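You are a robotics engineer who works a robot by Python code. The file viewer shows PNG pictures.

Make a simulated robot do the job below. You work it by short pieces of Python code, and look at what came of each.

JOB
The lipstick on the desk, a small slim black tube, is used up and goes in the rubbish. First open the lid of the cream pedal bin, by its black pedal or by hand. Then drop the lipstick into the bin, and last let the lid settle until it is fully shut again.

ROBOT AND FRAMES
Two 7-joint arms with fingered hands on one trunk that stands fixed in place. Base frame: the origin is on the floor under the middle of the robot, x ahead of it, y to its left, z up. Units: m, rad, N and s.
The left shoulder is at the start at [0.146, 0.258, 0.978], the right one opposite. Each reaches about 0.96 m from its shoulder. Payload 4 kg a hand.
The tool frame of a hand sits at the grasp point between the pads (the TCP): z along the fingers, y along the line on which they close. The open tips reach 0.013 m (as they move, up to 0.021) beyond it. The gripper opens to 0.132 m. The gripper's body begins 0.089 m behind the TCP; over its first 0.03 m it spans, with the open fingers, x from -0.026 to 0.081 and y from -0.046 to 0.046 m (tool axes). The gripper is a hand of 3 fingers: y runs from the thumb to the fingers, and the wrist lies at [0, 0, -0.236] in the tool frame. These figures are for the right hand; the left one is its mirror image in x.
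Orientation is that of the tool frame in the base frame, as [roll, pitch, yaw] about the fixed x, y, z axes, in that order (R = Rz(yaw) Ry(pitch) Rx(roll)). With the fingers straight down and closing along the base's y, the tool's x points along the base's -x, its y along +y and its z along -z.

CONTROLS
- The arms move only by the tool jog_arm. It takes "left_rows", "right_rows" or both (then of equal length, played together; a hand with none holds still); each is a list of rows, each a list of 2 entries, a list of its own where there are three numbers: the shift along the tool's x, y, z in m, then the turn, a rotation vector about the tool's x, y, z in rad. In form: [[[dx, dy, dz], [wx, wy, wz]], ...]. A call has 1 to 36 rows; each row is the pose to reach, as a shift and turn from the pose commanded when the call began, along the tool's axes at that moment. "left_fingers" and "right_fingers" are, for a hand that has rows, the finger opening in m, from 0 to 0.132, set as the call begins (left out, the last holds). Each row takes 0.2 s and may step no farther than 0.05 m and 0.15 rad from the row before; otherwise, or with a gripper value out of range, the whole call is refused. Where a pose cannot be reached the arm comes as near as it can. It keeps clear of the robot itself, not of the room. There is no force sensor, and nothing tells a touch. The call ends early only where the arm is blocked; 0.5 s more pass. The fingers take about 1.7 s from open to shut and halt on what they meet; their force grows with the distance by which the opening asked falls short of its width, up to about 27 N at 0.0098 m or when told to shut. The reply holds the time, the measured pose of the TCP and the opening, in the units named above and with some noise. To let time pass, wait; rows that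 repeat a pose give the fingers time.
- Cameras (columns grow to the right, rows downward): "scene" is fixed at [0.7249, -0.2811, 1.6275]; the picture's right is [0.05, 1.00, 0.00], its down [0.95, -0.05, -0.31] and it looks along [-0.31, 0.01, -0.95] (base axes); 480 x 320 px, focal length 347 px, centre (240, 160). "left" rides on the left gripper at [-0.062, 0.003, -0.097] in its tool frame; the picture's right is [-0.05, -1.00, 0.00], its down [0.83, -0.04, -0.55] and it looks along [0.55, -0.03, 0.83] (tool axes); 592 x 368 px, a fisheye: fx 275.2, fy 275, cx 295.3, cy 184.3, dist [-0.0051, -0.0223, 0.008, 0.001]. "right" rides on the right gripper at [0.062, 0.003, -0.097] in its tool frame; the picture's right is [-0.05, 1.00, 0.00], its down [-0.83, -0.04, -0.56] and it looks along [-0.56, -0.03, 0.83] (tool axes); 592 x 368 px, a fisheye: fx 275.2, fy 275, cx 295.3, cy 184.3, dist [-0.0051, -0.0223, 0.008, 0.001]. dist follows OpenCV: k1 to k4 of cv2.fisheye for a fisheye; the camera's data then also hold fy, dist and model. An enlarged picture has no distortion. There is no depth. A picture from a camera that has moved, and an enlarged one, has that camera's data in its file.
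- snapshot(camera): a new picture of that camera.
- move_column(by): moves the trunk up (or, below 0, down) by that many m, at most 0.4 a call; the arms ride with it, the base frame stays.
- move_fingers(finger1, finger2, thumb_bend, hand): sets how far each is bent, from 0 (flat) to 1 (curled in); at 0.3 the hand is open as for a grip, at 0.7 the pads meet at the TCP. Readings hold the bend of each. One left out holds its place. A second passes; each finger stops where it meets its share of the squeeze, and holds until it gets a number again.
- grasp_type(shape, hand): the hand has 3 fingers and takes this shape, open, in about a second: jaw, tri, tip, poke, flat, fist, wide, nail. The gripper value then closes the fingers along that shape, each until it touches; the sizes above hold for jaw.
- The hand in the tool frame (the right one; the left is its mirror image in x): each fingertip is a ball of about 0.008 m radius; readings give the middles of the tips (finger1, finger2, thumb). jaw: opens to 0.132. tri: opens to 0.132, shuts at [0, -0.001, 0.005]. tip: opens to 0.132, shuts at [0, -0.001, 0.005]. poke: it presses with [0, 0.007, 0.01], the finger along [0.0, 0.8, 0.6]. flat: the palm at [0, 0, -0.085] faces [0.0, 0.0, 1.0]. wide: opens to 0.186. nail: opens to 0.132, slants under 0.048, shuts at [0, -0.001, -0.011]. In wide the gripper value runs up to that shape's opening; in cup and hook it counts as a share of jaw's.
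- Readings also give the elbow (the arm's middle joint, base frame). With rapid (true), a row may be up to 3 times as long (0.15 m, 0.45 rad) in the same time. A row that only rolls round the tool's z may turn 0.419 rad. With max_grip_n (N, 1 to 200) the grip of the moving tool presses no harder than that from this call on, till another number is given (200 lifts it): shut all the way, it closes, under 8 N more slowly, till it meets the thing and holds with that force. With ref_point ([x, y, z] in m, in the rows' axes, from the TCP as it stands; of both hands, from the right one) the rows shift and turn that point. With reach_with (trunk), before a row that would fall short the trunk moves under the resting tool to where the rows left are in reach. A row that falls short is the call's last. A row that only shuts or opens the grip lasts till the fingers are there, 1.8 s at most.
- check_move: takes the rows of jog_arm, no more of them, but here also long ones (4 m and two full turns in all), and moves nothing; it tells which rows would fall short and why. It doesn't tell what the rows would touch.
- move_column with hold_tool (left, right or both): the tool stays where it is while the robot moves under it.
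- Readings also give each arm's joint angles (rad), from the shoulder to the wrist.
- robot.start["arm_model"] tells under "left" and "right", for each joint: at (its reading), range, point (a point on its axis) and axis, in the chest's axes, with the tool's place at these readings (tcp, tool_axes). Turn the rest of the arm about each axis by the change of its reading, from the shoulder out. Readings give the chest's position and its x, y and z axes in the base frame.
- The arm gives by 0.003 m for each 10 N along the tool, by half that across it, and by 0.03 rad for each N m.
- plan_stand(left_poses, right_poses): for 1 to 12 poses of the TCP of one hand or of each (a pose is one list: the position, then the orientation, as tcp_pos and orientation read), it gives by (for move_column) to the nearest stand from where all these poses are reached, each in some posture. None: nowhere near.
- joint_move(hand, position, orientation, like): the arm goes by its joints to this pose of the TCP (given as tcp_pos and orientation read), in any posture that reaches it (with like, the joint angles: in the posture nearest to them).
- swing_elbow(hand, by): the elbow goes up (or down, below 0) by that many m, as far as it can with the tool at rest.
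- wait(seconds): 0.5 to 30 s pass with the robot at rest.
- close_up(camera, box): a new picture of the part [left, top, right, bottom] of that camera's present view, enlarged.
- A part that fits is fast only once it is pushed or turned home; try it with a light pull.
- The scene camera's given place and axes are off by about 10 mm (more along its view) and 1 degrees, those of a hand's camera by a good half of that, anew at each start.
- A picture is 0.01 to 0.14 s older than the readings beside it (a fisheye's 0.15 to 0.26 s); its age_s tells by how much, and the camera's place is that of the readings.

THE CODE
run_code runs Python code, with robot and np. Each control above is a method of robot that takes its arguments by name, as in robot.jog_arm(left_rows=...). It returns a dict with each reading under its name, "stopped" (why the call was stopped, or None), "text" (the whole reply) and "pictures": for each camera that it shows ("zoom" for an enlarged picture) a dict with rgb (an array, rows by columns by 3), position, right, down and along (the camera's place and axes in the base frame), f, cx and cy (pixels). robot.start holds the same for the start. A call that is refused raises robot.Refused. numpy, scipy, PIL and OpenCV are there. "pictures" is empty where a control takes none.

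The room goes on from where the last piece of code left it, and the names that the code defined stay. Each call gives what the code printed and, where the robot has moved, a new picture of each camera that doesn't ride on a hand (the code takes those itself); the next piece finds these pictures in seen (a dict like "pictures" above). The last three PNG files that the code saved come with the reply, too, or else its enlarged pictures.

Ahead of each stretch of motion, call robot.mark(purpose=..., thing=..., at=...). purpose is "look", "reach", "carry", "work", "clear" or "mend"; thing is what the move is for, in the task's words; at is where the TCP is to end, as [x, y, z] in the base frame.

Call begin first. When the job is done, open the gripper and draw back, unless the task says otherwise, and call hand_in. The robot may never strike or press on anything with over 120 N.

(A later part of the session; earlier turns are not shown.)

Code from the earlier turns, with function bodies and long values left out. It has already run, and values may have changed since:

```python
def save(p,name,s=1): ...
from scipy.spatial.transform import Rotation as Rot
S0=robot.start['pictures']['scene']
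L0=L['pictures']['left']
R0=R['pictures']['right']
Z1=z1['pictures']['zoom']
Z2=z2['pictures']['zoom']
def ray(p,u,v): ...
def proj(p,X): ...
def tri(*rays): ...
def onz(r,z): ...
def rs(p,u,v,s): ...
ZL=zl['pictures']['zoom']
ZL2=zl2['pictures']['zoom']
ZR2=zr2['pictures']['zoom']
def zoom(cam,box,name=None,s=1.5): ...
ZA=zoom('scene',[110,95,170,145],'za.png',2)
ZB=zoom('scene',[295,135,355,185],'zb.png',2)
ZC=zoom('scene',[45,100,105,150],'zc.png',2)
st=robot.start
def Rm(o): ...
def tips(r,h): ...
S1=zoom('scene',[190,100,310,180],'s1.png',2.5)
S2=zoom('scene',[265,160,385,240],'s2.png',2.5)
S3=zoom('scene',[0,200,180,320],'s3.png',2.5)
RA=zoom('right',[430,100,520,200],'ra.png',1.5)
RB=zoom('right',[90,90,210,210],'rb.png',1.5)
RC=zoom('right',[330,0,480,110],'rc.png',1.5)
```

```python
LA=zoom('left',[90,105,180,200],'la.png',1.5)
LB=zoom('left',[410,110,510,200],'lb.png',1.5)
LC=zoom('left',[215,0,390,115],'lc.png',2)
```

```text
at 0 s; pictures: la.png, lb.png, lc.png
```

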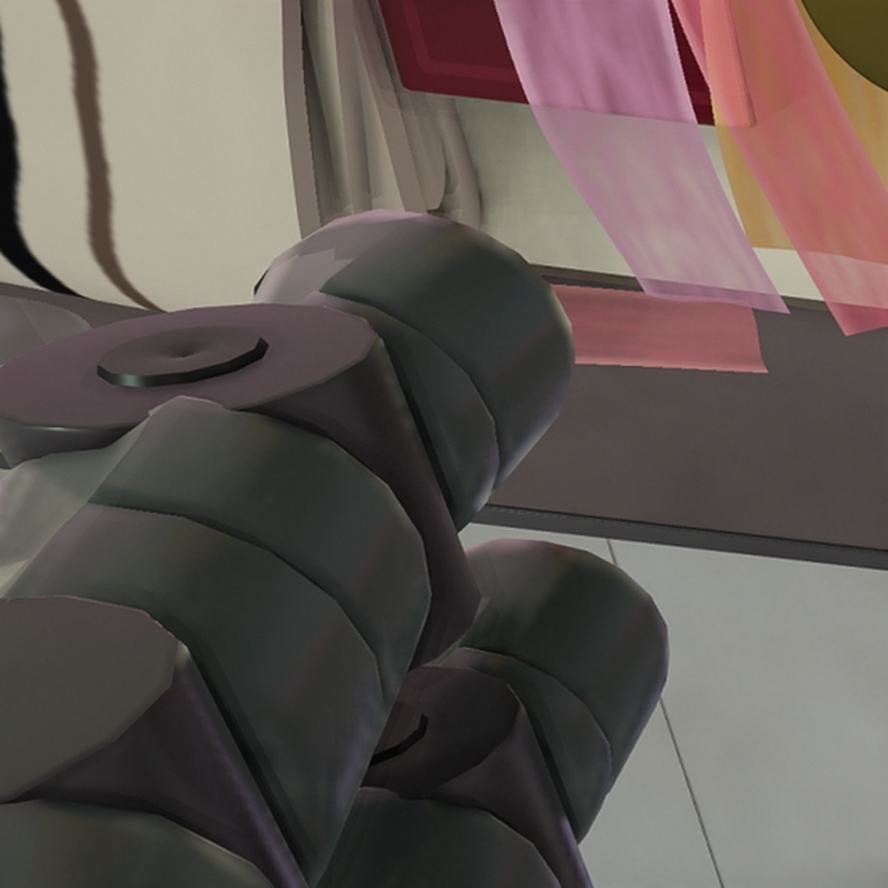

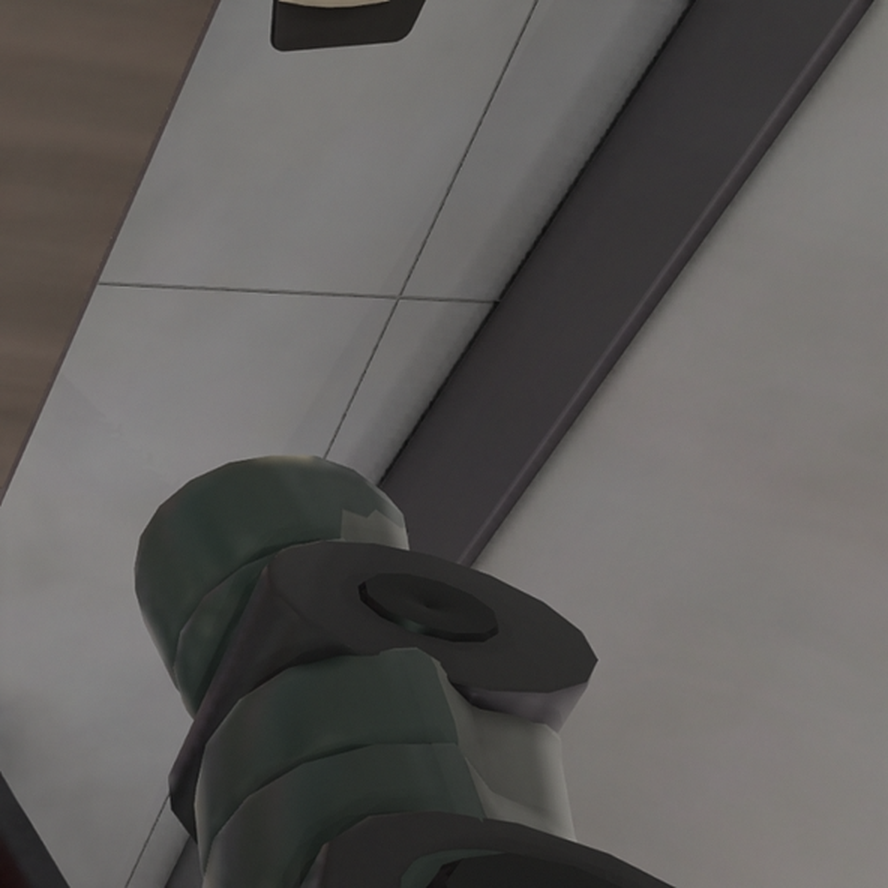

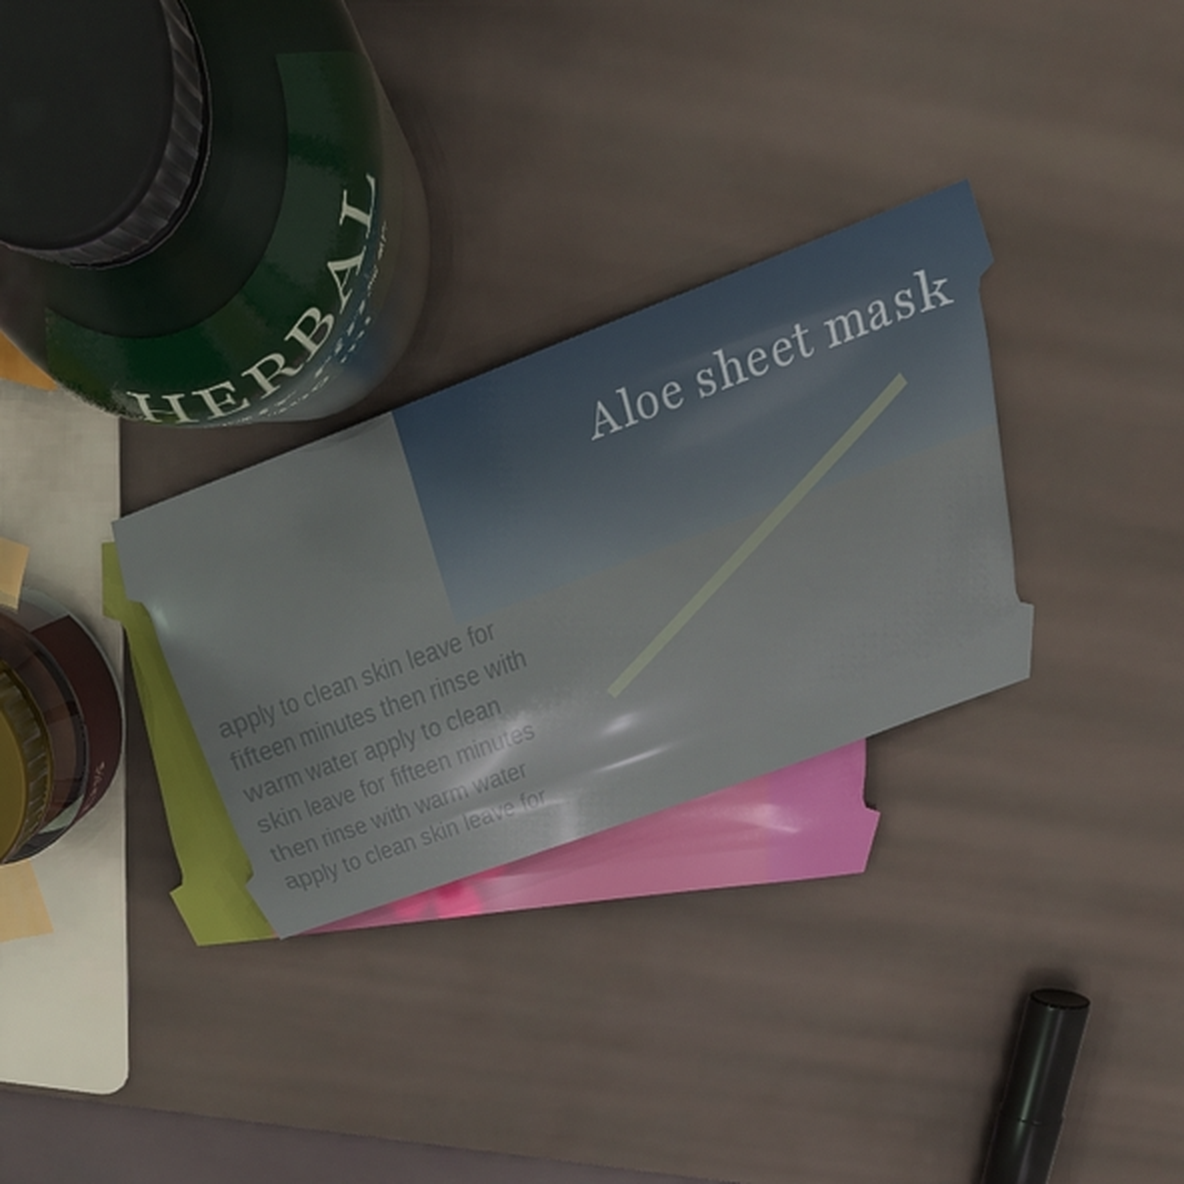

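```python
from scipy.optimize import least_squares
# observation: (cam key, picture, u, v, scale)
obs={
'wood':[('s',S1,442,489,2.5),('r',RC,702,468,1.5),('l',ZL2,552,546,1.5)],
'pink':[('s',S2,177,238,2.5),('r',RA,809,268,1.5),('l',LC,864,871,2)],
'g1':[('s',S2,66,425,2.5),('l',LC,1029,677,2)],
'blue':[('s',S2,238,785,2.5),('l',LC,967,179,2)],
'green':[('s',S2,825,105,2.5),('l',LC,198,945,2),('r',ZR2,675,799,1.5)],
'g3':[('s',S2,927,464,2.5),('l',LC,112,521,2)],
'df1':[('s',S3,493,535,2.5),('r',RB,756,318,1.5),('l',ZL,541,421,1.5)],
'df2':[('s',S3,489,600,2.5),('r',RB,770,366,1.5),('l',ZL,567,364,1.5)],
'dp':[('s',S3,238,403,2.5),('r',RB,517,266,1.5),('l',ZL,733,546,1.5)],
'tile':[('s',S0,270,510,3),('l',LB,399,297,1.5),('r',R0,353,8,2)],
'tabL':[('s',Z1,257,72,1.5),('r',Z2,314,312,1.5),('l',ZL,266,775,1.5)],
'tabR':[('s',Z1,341,59,1.5),('r',Z2,450,279,1.5),('l',ZL,174,780,1.5)],
'hL':[('s',Z1,288,421,1.5),('r',Z2,447,816,1.5),('l',ZL,413,298,1.5)],
'hR':[('s',Z1,381,403,1.5),('r',Z2,564,795,1.5)],
'pedR':[('s',Z1,417,87,1.5),('r',Z2,487,174,1.5)],
'lipB':[('s',S1,704,733,2.5),('l',ZL2,373,233,1.5)],
'dcorner':[('s',S1,440,253,2.5),('r',RC,805,147,1.5),('l',ZL2,460,781,1.5)],
}
floor=['df1','df2','tile']
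tR=tips(st,'right'); tL=tips(st,'left')
known=[('s',ZA,612,343,2,tR[0],.0015),('s',ZA,608,487,2,tR[1],.0015),('s',ZC,415,395,2,tR[2],.0015),('s',ZB,337,380,2,tL[2],.0015),
('r',RA,355,410,1.5,tR[0],.003),('r',RA,235,700,1.5,tR[1],.003),('r',RB,417,668,1.5,tR[2],.003),
('l',LA,414,355,1.5,tL[0],.003),('l',LA,543,662,1.5,tL[1],.003),('l',LB,271,585,1.5,tL[2],.003)]
def camR(p): return np.array([p['right'],p['down'],p['along']]).T
def cray(c,p,u,v,s,par):
    # corrections in the camera's own axes
    o,d=ray(p,u/s-(0.5-0.5/s)*0,v/s)
    C=camR(p); q=par[c]
    return o+C@q[:3], C@Rot.from_rotvec(q[3:]).as_matrix()@C.T@d
def solve(obs,known,floor,verbose=True):
    names=list(obs)
    X0=np.array([tri(*[rs(p,u,v,s) for c,p,u,v,s in obs[n]])[0] for n in names])
    def unpack(x): return {'s':x[0:6],'r':x[6:12],'l':x[12:18]},x[18:].reshape(-1,3)
    def res(x):
        par,X=unpack(x); r=[]
        r+=list(par['s'][:3]/np.array([.01,.01,.015]))+list(par['s'][3:]/.017)
        for c in 'rl': r+=list(par[c][:3]/.006)+list(par[c][3:]/.01)
        for n,P in zip(names,X):
            for c,p,u,v,s in obs[n]:
                o,d=cray(c,p,u,v,s,par); D=P-o
                r+=list(np.cross(d,D)/np.linalg.norm(D)/.002)
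            if n in floor: r.append(P[2]/.003)
        for c,p,u,v,s,P,sg in known:
            o,d=cray(c,p,u,v,s,par); r+=list(np.cross(d,P-o)/sg)
        return np.array(r)
    so=least_squares(res,np.r_[np.zeros(18),X0.ravel()],loss='soft_l1',f_scale=2)
    par,X=unpack(so.x)
    cov=np.linalg.inv(so.jac.T@so.jac); sd=np.sqrt(np.diag(cov))[18:].reshape(-1,3)
    if verbose:
        print('cost',so.cost,par)
        for n,P,s_ in zip(names,X,sd):
            print(n,P,s_,np.round([1000*np.linalg.norm(np.cross(cray(c,p,u,v,s,par)[1],P-cray(c,p,u,v,s,par)[0])) for c,p,u,v,s in obs[n]],1))
        for c,p,u,v,s,P,sg in known:
            o,d=cray(c,p,u,v,s,par); print(c,np.round(1000*((o+d*((P-o)@d))-P),1))
    return par,dict(zip(names,X))
par,PT=solve(obs,known,floor)
```

```text
cost 7.685786403164635 {'s': array([ 0.0063, -0.0027, -0.0003, -0.0117,  0.0141, -0.0006]), 'r': array([-0.0027,  0.0041,  0.0133,  0.0099, -0.0009,  0.012 ]), 'l': array([0.0011, 0.0048, 0.0043, 0.0012, 0.0074, 0.0056])}
wood [ 0.429  -0.2628  0.779 ] [0.0022 0.0019 0.0025] [0.5 0.1 0. ]
pink [ 0.5283 -0.1461  0.782 ] [0.0022 0.0018 0.0029] [0.1 0.3 0.2]
g1 [ 0.574  -0.1776  0.781 ] [0.0023 0.002  0.0055] [0. 0.]
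blue [ 0.6626 -0.1435  0.7826] [0.0023 0.0019 0.0059] [0.1 0. ]
green [0.5017 0.0217 0.7808] [0.0026 0.0021 0.004 ] [0.3 0.2 0.5]
g3 [0.5948 0.0328 0.7846] [0.0028 0.0046 0.0159] [0.2 0. ]
df1 [ 0.7391 -0.9861 -0.0001] [0.0071 0.0072 0.0029] [0.1 0.6 0.9]
df2 [ 0.7803 -0.9857  0.0001] [0.0072 0.0073 0.0029] [1.1 1.9 1.8]
dp [ 0.6504 -1.0897  0.1359] [0.0063 0.0092 0.01  ] [2.1 1.4 1.8]
tile [ 0.2367 -0.9537  0.    ] [0.007  0.0074 0.0029] [0.9 0.3 0.4]
tabL [ 0.4878 -0.6213  0.3579] [0.0044 0.0043 0.0057] [0.4 0.5 0.8]
tabR [ 0.4793 -0.5558  0.3537] [0.0044 0.0041 0.0055] [0.3 0.3 0.4]
hL [ 0.7542 -0.5887  0.3565] [0.0048 0.0041 0.0053] [0.8 0.3 0.5]
hR [ 0.7447 -0.5199  0.3581] [0.0052 0.0039 0.0079] [0.4 0.2]
pedR [ 0.4505 -0.5496  0.033 ] [0.0066 0.006  0.019 ] [0.2 0.1]
lipB [ 0.5009 -0.2008  0.7889] [0.0025 0.002  0.0051] [0.5 0.1]
dcorner [ 0.362  -0.261   0.7754] [0.0023 0.002  0.0027] [0.5 0.2 0.4]
s [-0.1  0.2 -0. ]
s [-0.4  0.1  0.1]
s [ 0.1 -0.3 -0. ]
s [ 0.5 -0.3 -0.2]
r [0.1 0.3 0.2]
r [ 0.1 -0.3 -0.1]
r [ 0.2 -0.3  0.4]
l [-1.3  1.   1.3]
l [ 0.6  0.4 -0.1]
l [-0.7  0.5  0.1]
at 0 s; pictures: none, as the robot has not moved
```

```python
def eul(M): return Rot.from_matrix(M).as_euler('xyz')
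def frame(z,y):
    z=np.array(z,float);z/=np.linalg.norm(z);y=np.array(y,float);y-=z*(y@z);y/=np.linalg.norm(y)
    return np.array([np.cross(y,z),y,z]).T
def pose(p,M): return [*map(float,p),*map(float,eul(M))]
def ps(**k):
    try:
        r=robot.plan_stand(**k); return r['text']
    except robot.Refused as e: return 'REF '+str(e)
print('pedal',ps(right_poses=[pose([.47,-.585,.04],frame([0.3,-0.3,-1],[0,1,0]))]))
print('pedal',ps(right_poses=[pose([.47,-.585,.04],frame([0,0,-1],[0,1,0]))]))
print('tab',ps(right_poses=[pose([.48,-.585,.35],frame([0.5,-0.2,-1],[0,1,0]))]))
print('tab horiz',ps(right_poses=[pose([.48,-.585,.35],frame([1,0,-.3],[0,1,0]))]))
for p,z in [([.58,-.55,.5],[0.3,-1,-1]),([.56,-.52,.6],[0.4,-1,-.7]),([.56,-.52,.7],[0.4,-1,-.5]),([.56,-.52,.8],[0.4,-1,-.3]),([.56,-.52,.85],[0.4,-1,-.3])]:
    print('left',p,ps(left_poses=[pose(p,frame(z,[0,0,1]))]))
```

```text
pedal by: None
pedal by: None
tab by: 0.0
tab horiz by: 0.0
left [0.58, -0.55, 0.5] by: None
left [0.56, -0.52, 0.6] by: None
left [0.56, -0.52, 0.7] by: None
left [0.56, -0.52, 0.8] by: None
left [0.56, -0.52, 0.85] by: None
at 0 s; pictures: scene
```

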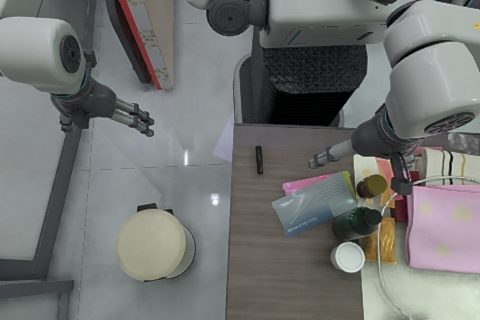

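```python
def cr(c,p,u,v,s=1): return cray(c,p,u,v,s,par)
def cproj(c,p,X):
    C=camR(p); q=par[c]; o=p['position']+C@q[:3]; C2=C@Rot.from_rotvec(q[3:]).as_matrix()
    pp=dict(p); pp['position']=o; pp['right'],pp['down'],pp['along']=C2.T
    return proj(pp,X)
# lipstick outline
for n,uv in [('A left',(653,472)),('A right',(717,467)),('A tip',(685,457)),('step L',(663,612)),('step R',(727,608)),('B L',(674,735)),('B R',(734,732))]:
    print(n,onz(cr('s',S1,*uv,2.5),0.788))
for n,uv in [('A l',(257,543)),('A r',(335,552)),('step l',(290,383)),('step r',(378,392)),('B l',(334,229)),('B r',(411,238))]:
    print('left',n,onz(cr('l',ZL2,*uv,1.5),0.788))
# leaning boxes foot
for uv in [(485,268),(517,262),(430,250),(452,248)]: print('box foot',onz(cr('s',S0,*uv,3),0))
print('box top?',tri(cr('l',L0,770,387,2),cr('s',S0,500,266,3)))
# lid outline
for z in (0.35,0.36,0.37):
  for c,p,pts,s in [('r',Z2,[(214,565),(450,332),(690,580),(475,808),(280,405),(620,405),(630,735),(290,735)],1.5),('s',Z1,[(154,265),(325,86),(478,240),(200,140),(435,130),(200,370),(430,360)],1.5)]:
    P=np.array([onz(cr(c,p,*uv,s),z)[:2] for uv in pts])
    f=least_squares(lambda q:np.linalg.norm(P-q[:2],axis=1)-q[2],[.62,-.57,.11]); print(z,c,f.x,np.abs(f.fun).max())
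# body foot ring
P=np.array([onz(cr('s',Z1,*uv,1.5),0.01)[:2] for uv in [(470,160),(505,200),(523,260),(505,335),(460,385),(395,405)]])
f=least_squares(lambda q:np.linalg.norm(P-q[:2],axis=1)-q[2],[.62,-.57,.11]); print('foot',f.x,np.abs(f.fun).max())
print('desk panel foot',onz(cr('r',RC,124,489,1.5),0), onz(cr('r',R0,693,297,2),0))
```

```text
A left [ 0.4305 -0.209   0.788 ]
A right [ 0.4299 -0.1924  0.788 ]
A tip [ 0.4268 -0.2005  0.788 ]
step L [ 0.4681 -0.2088  0.788 ]
step R [ 0.4678 -0.1926  0.788 ]
B L [ 0.5004 -0.2082  0.788 ]
B R [ 0.5003 -0.1931  0.788 ]
left A l [ 0.4311 -0.1926  0.788 ]
left A r [ 0.4297 -0.2103  0.788 ]
left step l [ 0.4684 -0.1916  0.788 ]
left step r [ 0.4673 -0.2105  0.788 ]
left B l [ 0.5012 -0.1931  0.788 ]
left B r [ 0.5001 -0.209   0.788 ]
box foot [-0.1856 -0.6155  0.    ]
box foot [-0.1949 -0.5601  0.    ]
box foot [-0.225  -0.7119  0.    ]
box foot [-0.2273 -0.6737  0.    ]
box top? (array([-0.169 , -0.5811,  0.0358]), [0.0016439140223752007, 0.0016680997925448773])
0.35 r [ 0.6272 -0.5703  0.1256] 0.0015366585084132661
0.35 s [ 0.6246 -0.5727  0.1257] 0.0020213394398572726
0.36 r [ 0.6243 -0.5693  0.124 ] 0.0015163666335872017
0.36 s [ 0.6254 -0.5703  0.1247] 0.0020055297414275364
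0.37 r [ 0.6214 -0.5684  0.1223] 0.0014960747555776005
0.37 s [ 0.6261 -0.568   0.1237] 0.001989720215394744
foot [ 0.6269 -0.575   0.1271] 0.0012626659529016704
desk panel foot [ 0.4615 -0.2514  0.    ] [ 0.951  -0.2946  0.    ]
at 0 s; pictures: none, as the robot has not moved
```

```python
from scipy.spatial.transform import Slerp
DOWN=frame([0,0,-1],[0,1,0])
cmd={'p':np.array(st['right_tcp_pos']),'R':DOWN.copy()}
def torows(poses,c=None):
    c=c or cmd
    return [[list(map(float,c['R'].T@(np.array(p)-c['p']))),list(map(float,Rot.from_matrix(c['R'].T@M).as_rotvec()))] for p,M in poses]
BIN=np.array([0.625,-0.570,0]); psi=np.radians(7.4)
def axes(psi): return np.array([np.cos(psi),np.sin(psi),0]),np.array([-np.sin(psi),np.cos(psi),0])
U,V=axes(psi); Zw=np.array([0,0,1.])
def handR(pitch):  # fingers point along U, pitched down
    return frame(U*np.cos(pitch)-Zw*np.sin(pitch),V)
HINGE=BIN+U*0.123+Zw*0.352
def lidrot(th): return Rot.from_rotvec(V*th).as_matrix()
M0=handR(np.radians(20))
tab_edge=BIN-U*0.1427+Zw*0.351
contact=np.array([-0.0205,0.02,-0.001])
P0=tab_edge-M0@contact
print(P0, lidrot(1.0)@(tab_edge-HINGE)+HINGE)
G=np.array([0.483,-0.201,0.793])
poses=[(G+[0,0,.07],DOWN),(G,DOWN),(G+[0,0,.06],DOWN),([.46,-.42,.85],handR(np.radians(75))),([.44,-.56,.6],handR(np.radians(45))),(P0-U*.06-Zw*.015,M0),(P0-Zw*.015,M0),(P0,M0)]
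for d in range(10,71,10):
    Q=lidrot(np.radians(d)); poses.append((HINGE+Q@(P0-HINGE),Q@M0))
for p,M in poses: print(np.array(p),M[:,2])
r=robot.check_move(right_rows=torows(poses)); print(r['text'])
```

```text
[ 0.48   -0.609   0.3314] [ 0.6038 -0.5728  0.575 ]
[ 0.483 -0.201  0.863] [ 0.  0. -1.]
[ 0.483 -0.201  0.793] [ 0.  0. -1.]
[ 0.483 -0.201  0.853] [ 0.  0. -1.]
[ 0.46 -0.42  0.85] [ 0.2567  0.0333 -0.9659]
[ 0.44 -0.56  0.6 ] [ 0.7012  0.0911 -0.7071]
[ 0.4205 -0.6167  0.3164] [ 0.9319  0.121  -0.342 ]
[ 0.48   -0.609   0.3164] [ 0.9319  0.121  -0.342 ]
[ 0.48   -0.609   0.3314] [ 0.9319  0.121  -0.342 ]
[ 0.4806 -0.6089  0.3789] [ 0.8588  0.1115 -0.5   ]
[ 0.4893 -0.6078  0.4256] [ 0.7597  0.0987 -0.6428]
[ 0.5059 -0.6056  0.47  ] [ 0.6374  0.0828 -0.766 ]
[ 0.53   -0.6025  0.5109] [ 0.4958  0.0644 -0.866 ]
[ 0.5607 -0.5985  0.5469] [ 0.3392  0.0441 -0.9397]
[ 0.5971 -0.5938  0.5771] [ 0.1722  0.0224 -0.9848]
[ 0.6382 -0.5885  0.6003] [-0.  0. -1.]
every row is in reach
right fingertips at the last pose, as now bent (base frame): [[0.614, -0.516, 0.597], [0.638, -0.513, 0.597], [0.645, -0.662, 0.598]]
at 0 s; pictures: scene
```

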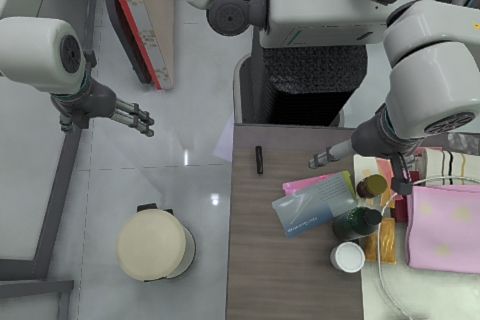

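```python
from scipy.interpolate import CubicSpline, PchipInterpolator
def timing(dense,vmax=0.044,wmax=0.125,ramp=2.0):
    # dense: list of poses; returns rows with eased ends
    s=[0]
    for (p,M),(q,N) in zip(dense[:-1],dense[1:]):
        s.append(s[-1]+max(np.linalg.norm(q-p)/vmax,Rot.from_matrix(M.T@N).magnitude()/wmax,1e-9))
    s=np.array(s); T=s[-1]
    n=int(np.ceil(T+ramp))
    t=np.linspace(0,n,n*50+1); rp=min(ramp,n/2)
    v=np.minimum(1,np.minimum(t,n-t)/rp); c=np.cumsum(v); c=(c-c[0])/(c[-1]-c[0])*T
    out=[]
    sl=Slerp(s,Rot.from_matrix([M for _,M in dense])); Pd=np.array([p for p,_ in dense])
    for k in range(1,n+1):
        x=min(c[k*50],T); out.append((np.array([np.interp(x,s,Pd[:,i]) for i in range(3)]),sl(x).as_matrix()))
    return out
def bezier(ctrl,R0_,R1_,ease=lambda t:t,n=200):
    from math import comb
    ctrl=np.array(ctrl,float); m=len(ctrl)-1; sl=Slerp([0,1],Rot.from_matrix([R0_,R1_]))
    return [(sum(comb(m,i)*t**i*(1-t)**(m-i)*ctrl[i] for i in range(m+1)),sl(float(np.clip(ease(t),0,1))).as_matrix()) for t in np.linspace(0,1,n)]
def play(poses,**k):
    global last
    r=robot.jog_arm(right_rows=torows(poses),**k); last=r
    cmd['p'],cmd['R']=np.array(poses[-1][0]),poses[-1][1]
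    e=np.array(r['right_tcp_pos'])-cmd['p']; er=Rot.from_matrix(cmd['R'].T@Rm(r['right_orientation'])).as_rotvec()
    print('stopped',r['stopped'],'t',r['time_s'],'tcp',r['right_tcp_pos'],'err',e,er,'w',r['right_gripper_width'])
    print(' tips',r['right_fingertips'],'elbow',r['right_elbow'],'q',r['right_joint angles'],'chest',r['chest position'])
    return r
def snap(cam,name=None,s=2):
    p=robot.snapshot(camera=cam)['pictures'][cam]
    if name: save(p,name,s)
    return p
PRE=np.array([0.483,-0.201,0.845])
poses=timing(bezier([cmd['p'],[0.47,-0.35,0.96],[0.483,-0.201,0.93],PRE],cmd['R'],DOWN))
print(len(poses)); print(robot.check_move(right_rows=torows(poses))['text'])
robot.mark(purpose='reach',thing='lipstick',at=[0.483,-0.201,0.793])
r=play(poses,right_fingers=0.04)
R1=snap('right','r1.png')
RZ1=zoom('right',[220,70,370,220],'rz1.png',1.5)
```

```text
11
every row is in reach
right fingertips at the last pose, as now bent (base frame): [[0.469, -0.126, 0.841], [0.493, -0.126, 0.841], [0.481, -0.275, 0.842]]
stopped None t 3.3 tcp [0.4799, -0.1996, 0.8474] err [-0.0031  0.0014  0.0024] [-0.0026  0.003  -0.0006] w 0.0401
 tips [[0.0123, 0.0275, 0.0049], [-0.012, 0.0282, 0.0058], [-0.0004, -0.029, 0.0039]] elbow [0.2631, -0.4835, 1.2016] q [0.061, 2.365, 0.517, 2.159, -0.93, 1.199, 2.393] chest [0.1163, -0.0022, 0.993]
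at 3 s; pictures: scene, r1.png, rz1.png
```

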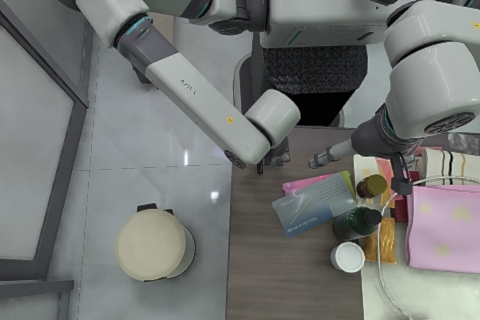

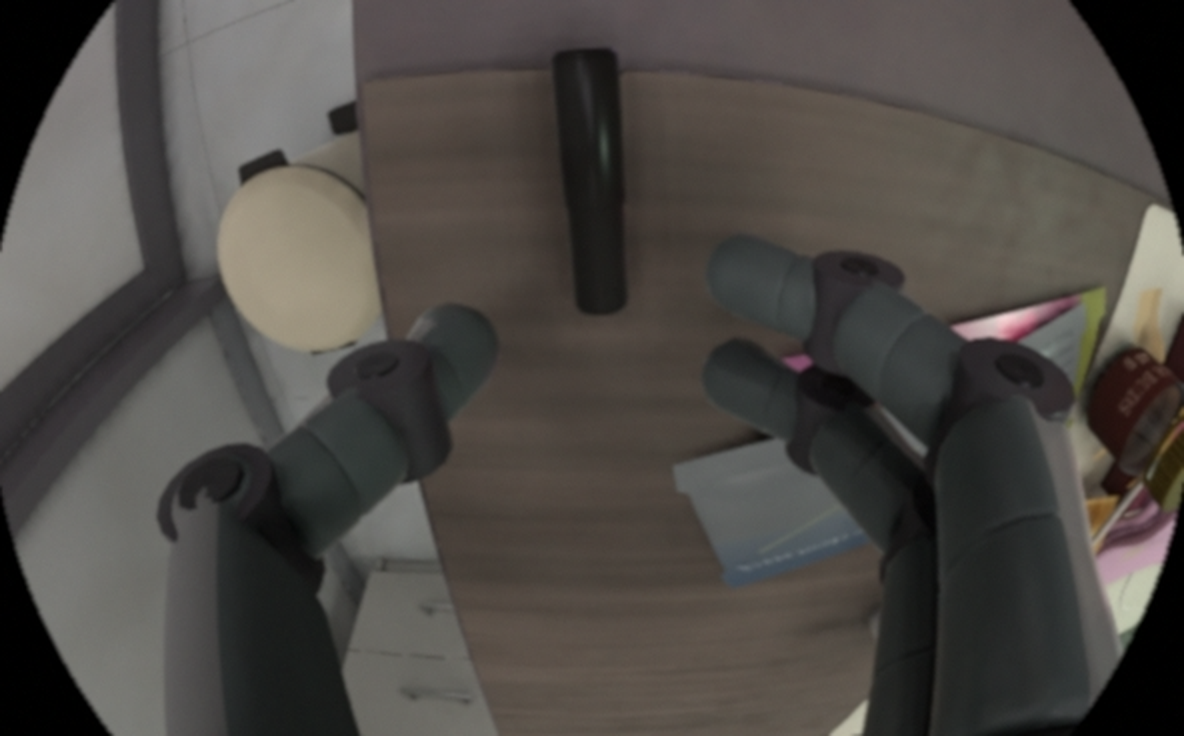

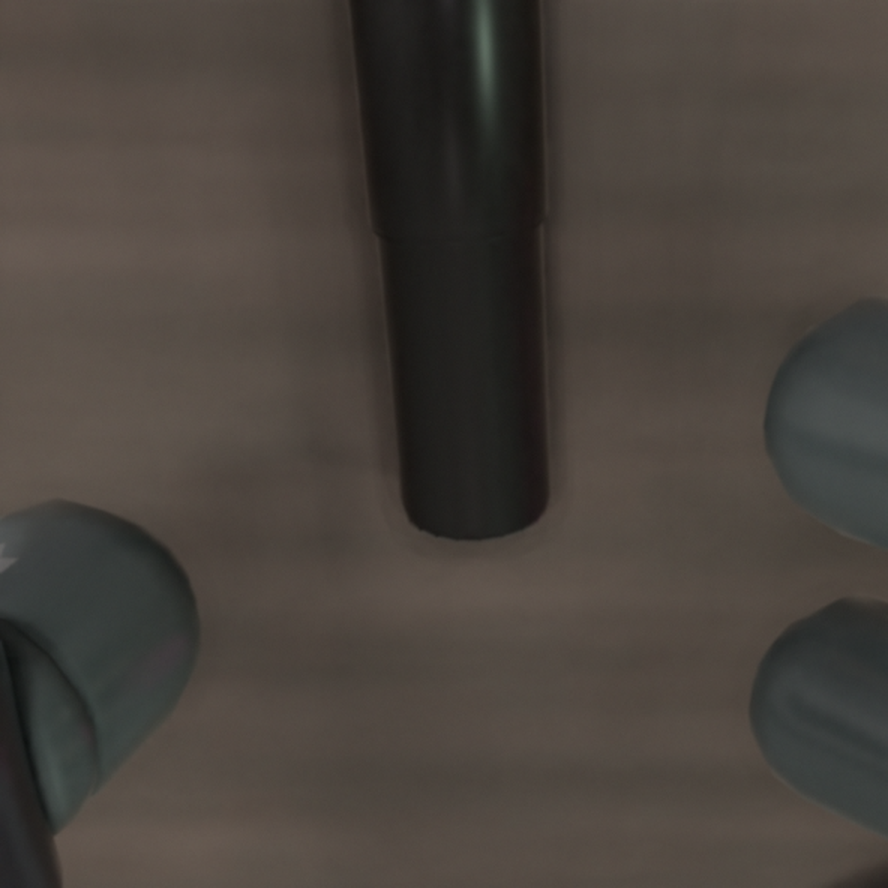

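```python
Rc0=Rm(st['right_orientation']).T@camR(R0); tc0=Rm(st['right_orientation']).T@(R0['position']-st['right_tcp_pos'])
print(tc0)
def tcp_from(p):
    M=camR(p)@Rc0.T; return p['position']-M@tc0, M
for p in (R1,RZ1): 
    a,M=tcp_from(p); print(a,Rot.from_matrix(DOWN.T@M).as_rotvec())
print(robot.snapshot(camera='right').keys())
RD=zoom('right',[90,20,210,190],'rd.png',1.5)
RE=zoom('right',[320,120,570,310],'re.png',2)
RF=zoom('right',[235,10,355,170],'rf.png',1.5)
for n in ['wood','g1','blue','green','tabL','tabR','hL']:
    print(n,cproj('r',RD,PT[n])*1.5,cproj('r',RE,PT[n])*2)
```

```text
[ 0.0646  0.0039 -0.0955]
[ 0.4818 -0.1994  0.848 ] [-0.004   0.0044 -0.0019]
[ 0.4818 -0.1994  0.848 ] [-0.004   0.0044 -0.0019]
dict_keys(['stopped', 'text', 'taken', 'pictures'])
wood [676.7831 292.8469] [-42.7376 -98.7868]
g1 [1268.9671 1030.1041] [250.5094 266.2997]
blue [1391.9052 1271.1976] [311.3878 385.6881]
green [2428.1412  658.6252] [824.5273  82.345 ]
tabL [381.7555 435.6333] [-188.8339  -28.0796]
tabR [493.6313 409.5153] [-133.4335  -41.0131]
hL [613.2304 835.8241] [-74.2085 170.0931]
at 3 s; pictures: rd.png, re.png, rf.png
```

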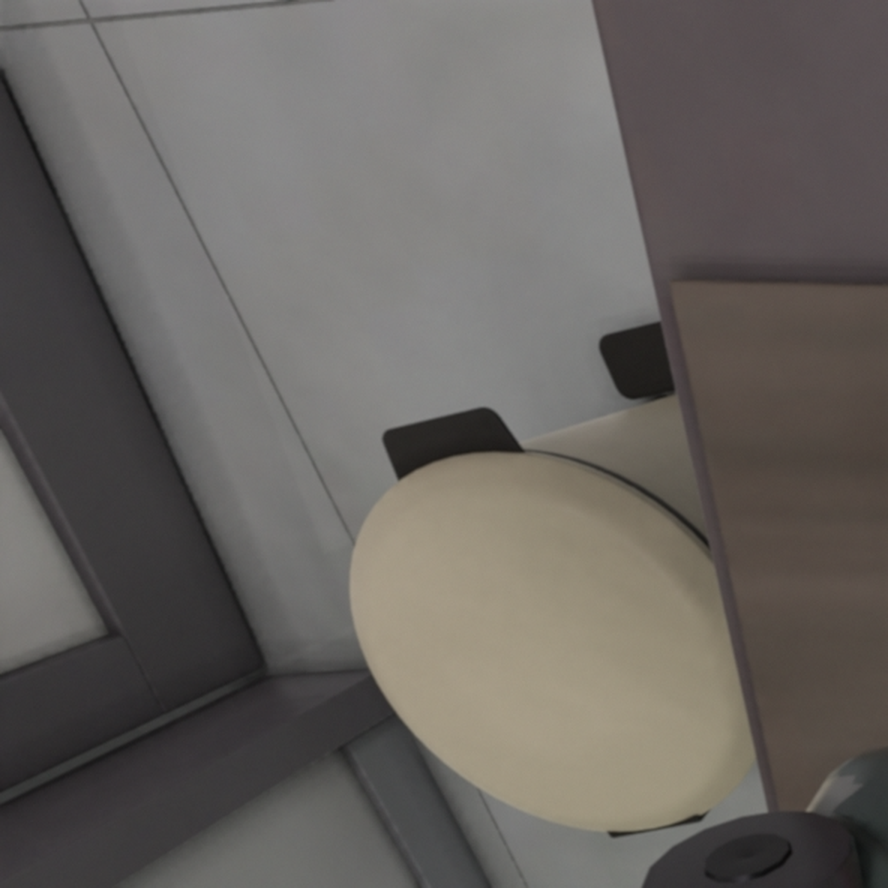

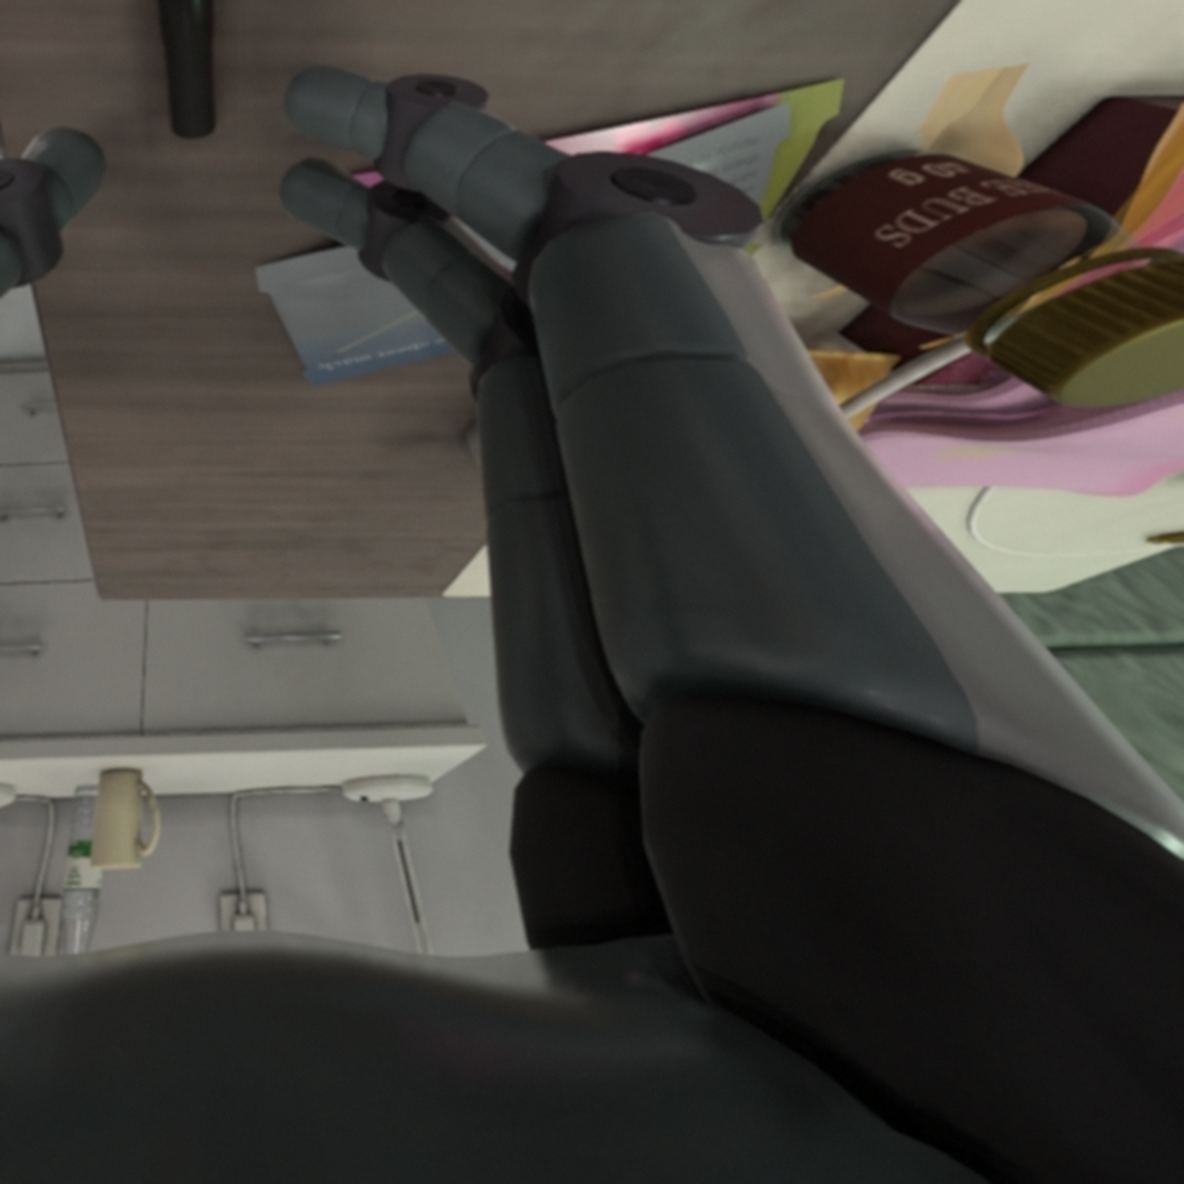

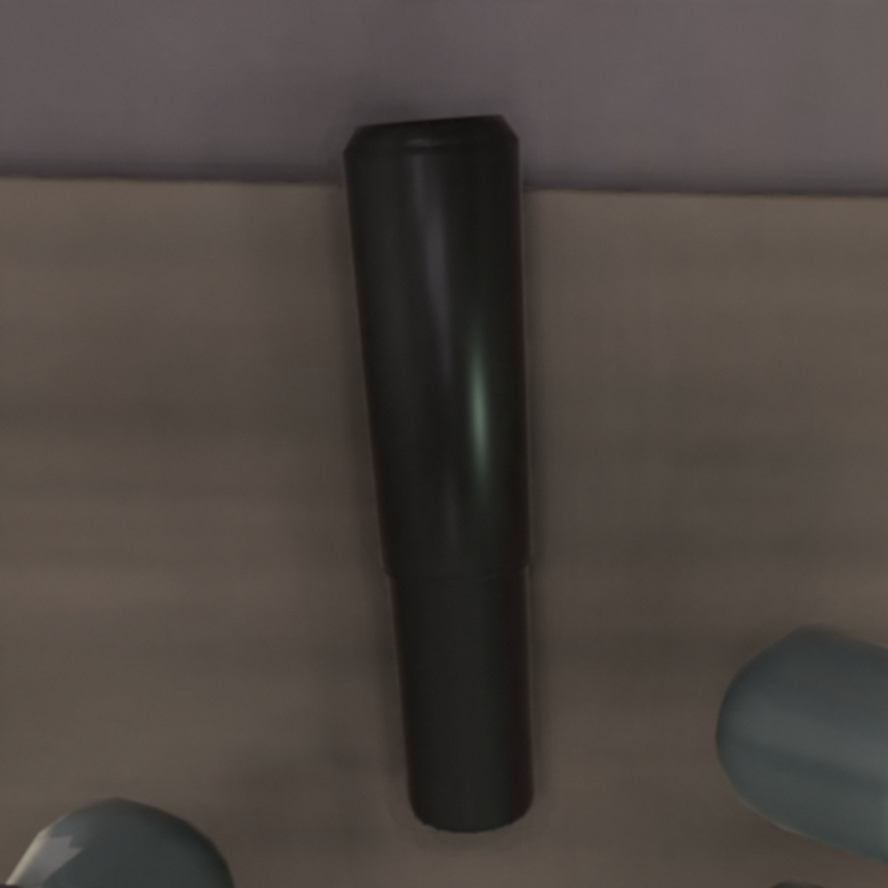

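```python
tcn=np.array([0.062,0.003,-0.097])
def tcp_from(p):
    M=camR(p)@Rc0.T; return p['position']-M@tcn, M
def T2B(p,X):
    a,M=tcp_from(p); return a+M@np.array(X)
obs['wood'].append(('r',RD,673,282,1.5)); obs['g1'].append(('r',RE,256,268,2)); obs['blue'].append(('r',RE,314,385,2)); obs['green'].append(('r',RE,842,80,2))
obs['tabL'].append(('r',RD,385,432,1.5)); obs['tabR'].append(('r',RD,491,408,1.5)); obs['hL'].append(('r',RD,609,836,1.5)); obs['tile'].append(('r',RD,90,20,1.5)); obs['dp'].append(('r',RD,123,635,1.5))
op=[[.012,.074,.005],[-.012,.074,.005],[0,-.075,.004]]; hf=[[.012,.028,.005],[-.012,.028,.005],[0,-.029,.004]]
known=[('s',ZA,612,343,2,T2B(R0,op[0]),.0015),('s',ZA,608,487,2,T2B(R0,op[1]),.0015),('s',ZC,415,395,2,T2B(R0,op[2]),.0015),('s',ZB,337,380,2,tL[2],.0015),
('r',RA,355,410,1.5,T2B(RA,op[0]),.002),('r',RA,235,700,1.5,T2B(RA,op[1]),.002),('r',RB,417,668,1.5,T2B(RB,op[2]),.002),
('r',RZ1,890,425,1.5,T2B(RZ1,hf[0]),.001),('r',RZ1,858,705,1.5,T2B(RZ1,hf[1]),.001),('r',RZ1,75,625,1.5,T2B(RZ1,hf[2]),.001),
('l',LA,414,355,1.5,tL[0],.003),('l',LA,543,662,1.5,tL[1],.003),('l',LB,271,585,1.5,tL[2],.003)]
par,PT=solve(obs,known,floor)
print('tcp',tcp_from(R1)[0])
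for z in (0.786,0.788,0.790):
    print(z)
    for n,a,b in [('A',(344,155),(519,143)),('step',(386,570),(531,563)),('B',(409,797),(533,793))]:
        A,B=onz(cr('r',RF,*a,1.5),z),onz(cr('r',RF,*b,1.5),z); print('  r',n,(A+B)/2,np.linalg.norm(A-B))
    for n,a,b in [('A',(257,543),(335,552)),('step',(290,383),(378,392)),('B',(334,229),(411,238))]:
        A,B=onz(cr('l',ZL2,*a,1.5),z),onz(cr('l',ZL2,*b,1.5),z); print('  l',n,(A+B)/2,np.linalg.norm(A-B))
    print('  top of B end',onz(cr('r',RF,472,832,1.5),z+.008))
```

```text
cost 14.413077670885059 {'s': array([ 0.003 ,  0.0012,  0.0009, -0.0031,  0.0206, -0.0009]), 'r': array([-0.0024,  0.0028,  0.0136,  0.0189,  0.0037,  0.0163]), 'l': array([ 0.0008,  0.0048,  0.0046, -0.0078,  0.0021,  0.0022])}
wood [ 0.4254 -0.2605  0.7798] [0.001  0.0009 0.0016] [0.3 0.1 0.4 0.1]
pink [ 0.5248 -0.1436  0.7824] [0.0012 0.0011 0.002 ] [0.1 0.1 0.1]
g1 [ 0.5703 -0.1744  0.7818] [0.0013 0.0007 0.0015] [0.9 0.3 0.1]
blue [ 0.659  -0.1412  0.7806] [0.0016 0.0009 0.0015] [0.2 0.  0. ]
green [0.4981 0.0241 0.7833] [0.001  0.0016 0.0018] [0.4 0.2 1.3 0.4]
g3 [0.5911 0.0355 0.7841] [0.0019 0.0043 0.015 ] [0. 0.]
df1 [ 0.7269 -0.9755 -0.0005] [0.0059 0.0043 0.0029] [0.7 0.7 1.6]
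df2 [ 0.7679 -0.9749 -0.0004] [0.0059 0.0043 0.0029] [0.2 1.6 2.5]
dp [ 0.6413 -1.0848  0.1249] [0.0054 0.006  0.0072] [0.3 1.1 4.1 2.4]
tile [ 0.2262 -0.945   0.0005] [0.0058 0.0044 0.0029] [1.  0.4 0.7 1.1]
tabL [ 0.48   -0.6162  0.3528] [0.0034 0.0026 0.0038] [1.1 1.  1.6 1.1]
tabR [ 0.4718 -0.5502  0.3536] [0.0033 0.0025 0.0036] [0.4 0.4 0.2 0.2]
hL [ 0.7457 -0.5836  0.3545] [0.0037 0.0025 0.0037] [0.3 0.6 1.4 1.2]
hR [ 0.7369 -0.5147  0.355 ] [0.0042 0.0024 0.0074] [0.4 0.2]
pedR [ 0.4402 -0.542   0.0324] [0.0049 0.0036 0.0182] [0.1 0. ]
lipB [ 0.4973 -0.1983  0.789 ] [0.0019 0.0016 0.0046] [0.5 0.1]
dcorner [ 0.3584 -0.2584  0.7765] [0.0013 0.0012 0.002 ] [0.7 0.1 0.3]
s [ 0.4  0.2 -0.2]
s [-0.4  0.2  0.1]
s [ 0.5 -0.4 -0.1]
s [-0.6  0.1  0.2]
r [1.2 0.1 0.6]
r [ 0.5 -0.3  0. ]
r [ 0.6 -0.2  0.6]
r [ 0.7 -0.2  0.2]
r [-0.5 -0.3 -0.4]
r [-0.3  0.1 -0.2]
l [-2.1  1.6  2.2]
l [-0.3  1.   1. ]
l [-1.8  1.4 -0. ]
tcp [ 0.4792 -0.1985  0.8465]
0.786
  r A [ 0.4272 -0.1982  0.786 ] 0.017337027856837144
  r step [ 0.4683 -0.1979  0.786 ] 0.016882738261657388
  r B [ 0.4975 -0.1981  0.786 ] 0.015972814370530407
  l A [ 0.4254 -0.2     0.786 ] 0.0178660427932844
  l step [ 0.4633 -0.1995  0.786 ] 0.019063578147688668
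  l B [ 0.4963 -0.1994  0.786 ] 0.015982634592214693
  top of B end [ 0.4988 -0.1983  0.794 ]
0.788
  r A [ 0.4272 -0.1982  0.788 ] 0.017102701179863806
  r step [ 0.4677 -0.198   0.788 ] 0.01665455174735216
  r B [ 0.4966 -0.1981  0.788 ] 0.015756926356491032
  l A [ 0.4264 -0.1992  0.788 ] 0.01777194575518484
  l step [ 0.4641 -0.1987  0.788 ] 0.018963173919397492
  l B [ 0.497  -0.1986  0.788 ] 0.01589845710570826
  top of B end [ 0.4977 -0.1983  0.796 ]
0.79
  r A [ 0.4273 -0.1982  0.79  ] 0.016868374502890526
  r step [ 0.4672 -0.198   0.79  ] 0.016426365233046934
  r B [ 0.4956 -0.1981  0.79  ] 0.015541038342451659
  l A [ 0.4274 -0.1985  0.79  ] 0.017677848717085255
  l step [ 0.4649 -0.198   0.79  ] 0.018862769691106323
  l B [ 0.4976 -0.1979  0.79  ] 0.01581427961920188
  top of B end [ 0.4967 -0.1983  0.798 ]
at 3 s; pictures: none, as the robot has not moved
```

```python
cmd['p']=np.array([0.4795,-0.1989,0.8469])
G=np.array([0.479,-0.1983,0.7935])
p0=cmd['p'].copy()
poses=[(p0+(G-p0)*f,DOWN) for f in (0.25,0.62,0.88,1.0)]
robot.mark(purpose='reach',thing='lipstick',at=list(map(float,G)))
r=play(poses)
R2=snap('right','r2.png'); RZ2=zoom('right',[220,40,380,220],'rz2.png',1.5)
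print(tcp_from(R2)[0])
```

```text
stopped None t 4.6 tcp [0.4819, -0.1992, 0.7946] err [ 0.0029 -0.0009  0.0011] [-0.0046  0.001  -0.0006] w 0.0406
 tips [[0.0118, 0.0272, 0.0042], [-0.0128, 0.0278, 0.0049], [-0.0004, -0.029, 0.0039]] elbow [0.2912, -0.4869, 1.1849] q [-0.072, 2.358, 0.524, 2.183, -1.049, 1.107, 2.461] chest [0.1137, -0.0004, 0.9947]
[ 0.479  -0.1986  0.796 ]
at 5 s; pictures: scene, r2.png, rz2.png
```

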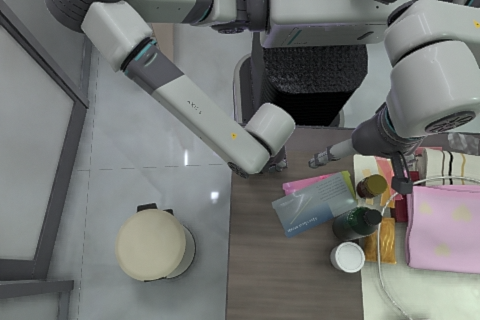

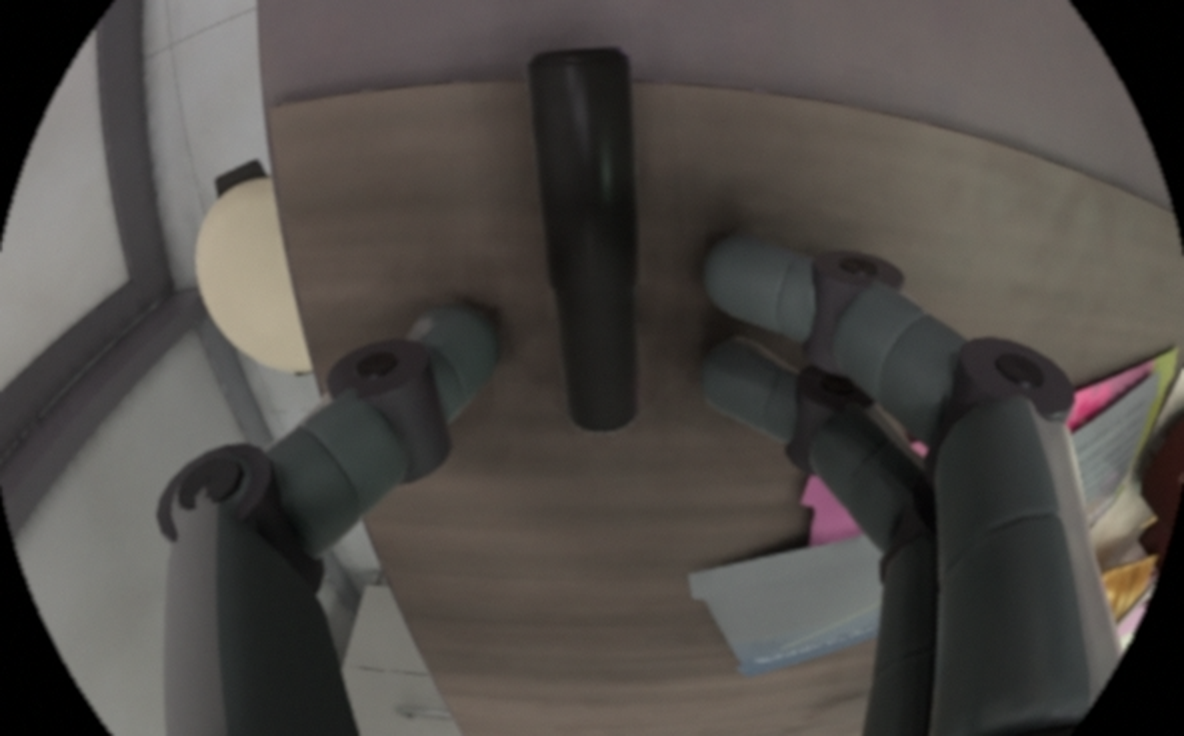

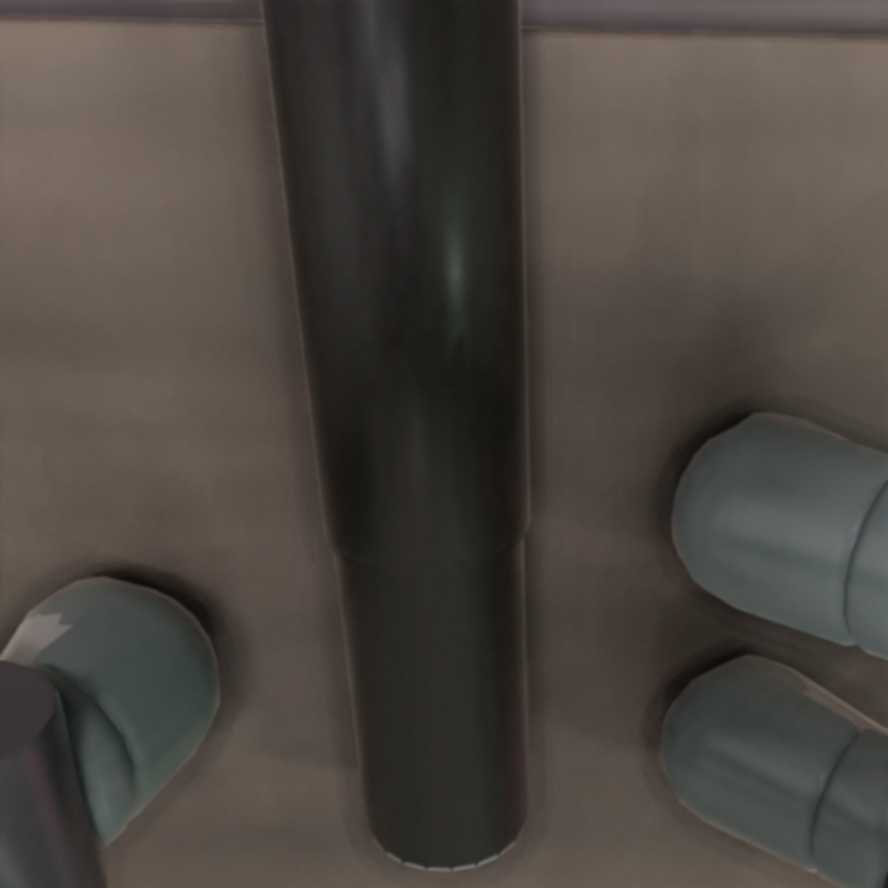

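```python
def B2T(p,X):
    a,M=tcp_from(p); return M.T@(np.array(X)-a)
for z in (0.786,0.788,0.790,0.792):
    for n,a,b in [('step',(330,545),(530,533)),('B',(369,822),(526,812))]:
        A,B=onz(cr('r',RZ2,*a,1.5),z),onz(cr('r',RZ2,*b,1.5),z); print(z,n,(A+B)/2,B2T(RZ2,(A+B)/2),round(np.linalg.norm(A-B),4))
    print('  topB',B2T(RZ2,onz(cr('r',RZ2,447,868,1.5),z+.0079)))
print('wood',onz(cr('r',R2,277,105,2),0.7798),PT['wood'])
print('g1',onz(cr('r',R2,689,575,2),0.7818),PT['g1'])
for i in range(5): print(tcp_from(snap('right'))[0])
```

```text
0.786 step [ 0.4699 -0.1994  0.786 ] [ 0.0091 -0.0008  0.01  ] 0.0175
0.786 B [ 0.5003 -0.1995  0.786 ] [-0.0213 -0.0009  0.0099] 0.0159
  topB [-0.0214 -0.0012  0.002 ]
0.788 step [ 0.469  -0.1994  0.788 ] [ 0.01   -0.0008  0.008 ] 0.0172
0.788 B [ 0.4988 -0.1994  0.788 ] [-0.0198 -0.0009  0.0079] 0.0156
  topB [-0.0198 -0.0012  0.    ]
0.79 step [ 0.4681 -0.1993  0.79  ] [ 0.0109 -0.0008  0.006 ] 0.0168
0.79 B [ 0.4973 -0.1994  0.79  ] [-0.0183 -0.0009  0.0059] 0.0152
  topB [-0.0181 -0.0012 -0.002 ]
0.792 step [ 0.4672 -0.1993  0.792 ] [ 0.0118 -0.0008  0.004 ] 0.0164
0.792 B [ 0.4958 -0.1994  0.792 ] [-0.0168 -0.0009  0.0039] 0.0149
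  topB [-0.0165 -0.0011 -0.004 ]
wood [ 0.4257 -0.2604  0.7798] [ 0.4254 -0.2605  0.7798]
g1 [ 0.5708 -0.1761  0.7818] [ 0.5703 -0.1744  0.7818]
[ 0.479  -0.1986  0.796 ]
[ 0.479  -0.1986  0.796 ]
[ 0.479  -0.1986  0.796 ]
[ 0.479  -0.1986  0.796 ]
[ 0.479  -0.1986  0.796 ]
at 5 s; pictures: none, as the robot has not moved
```

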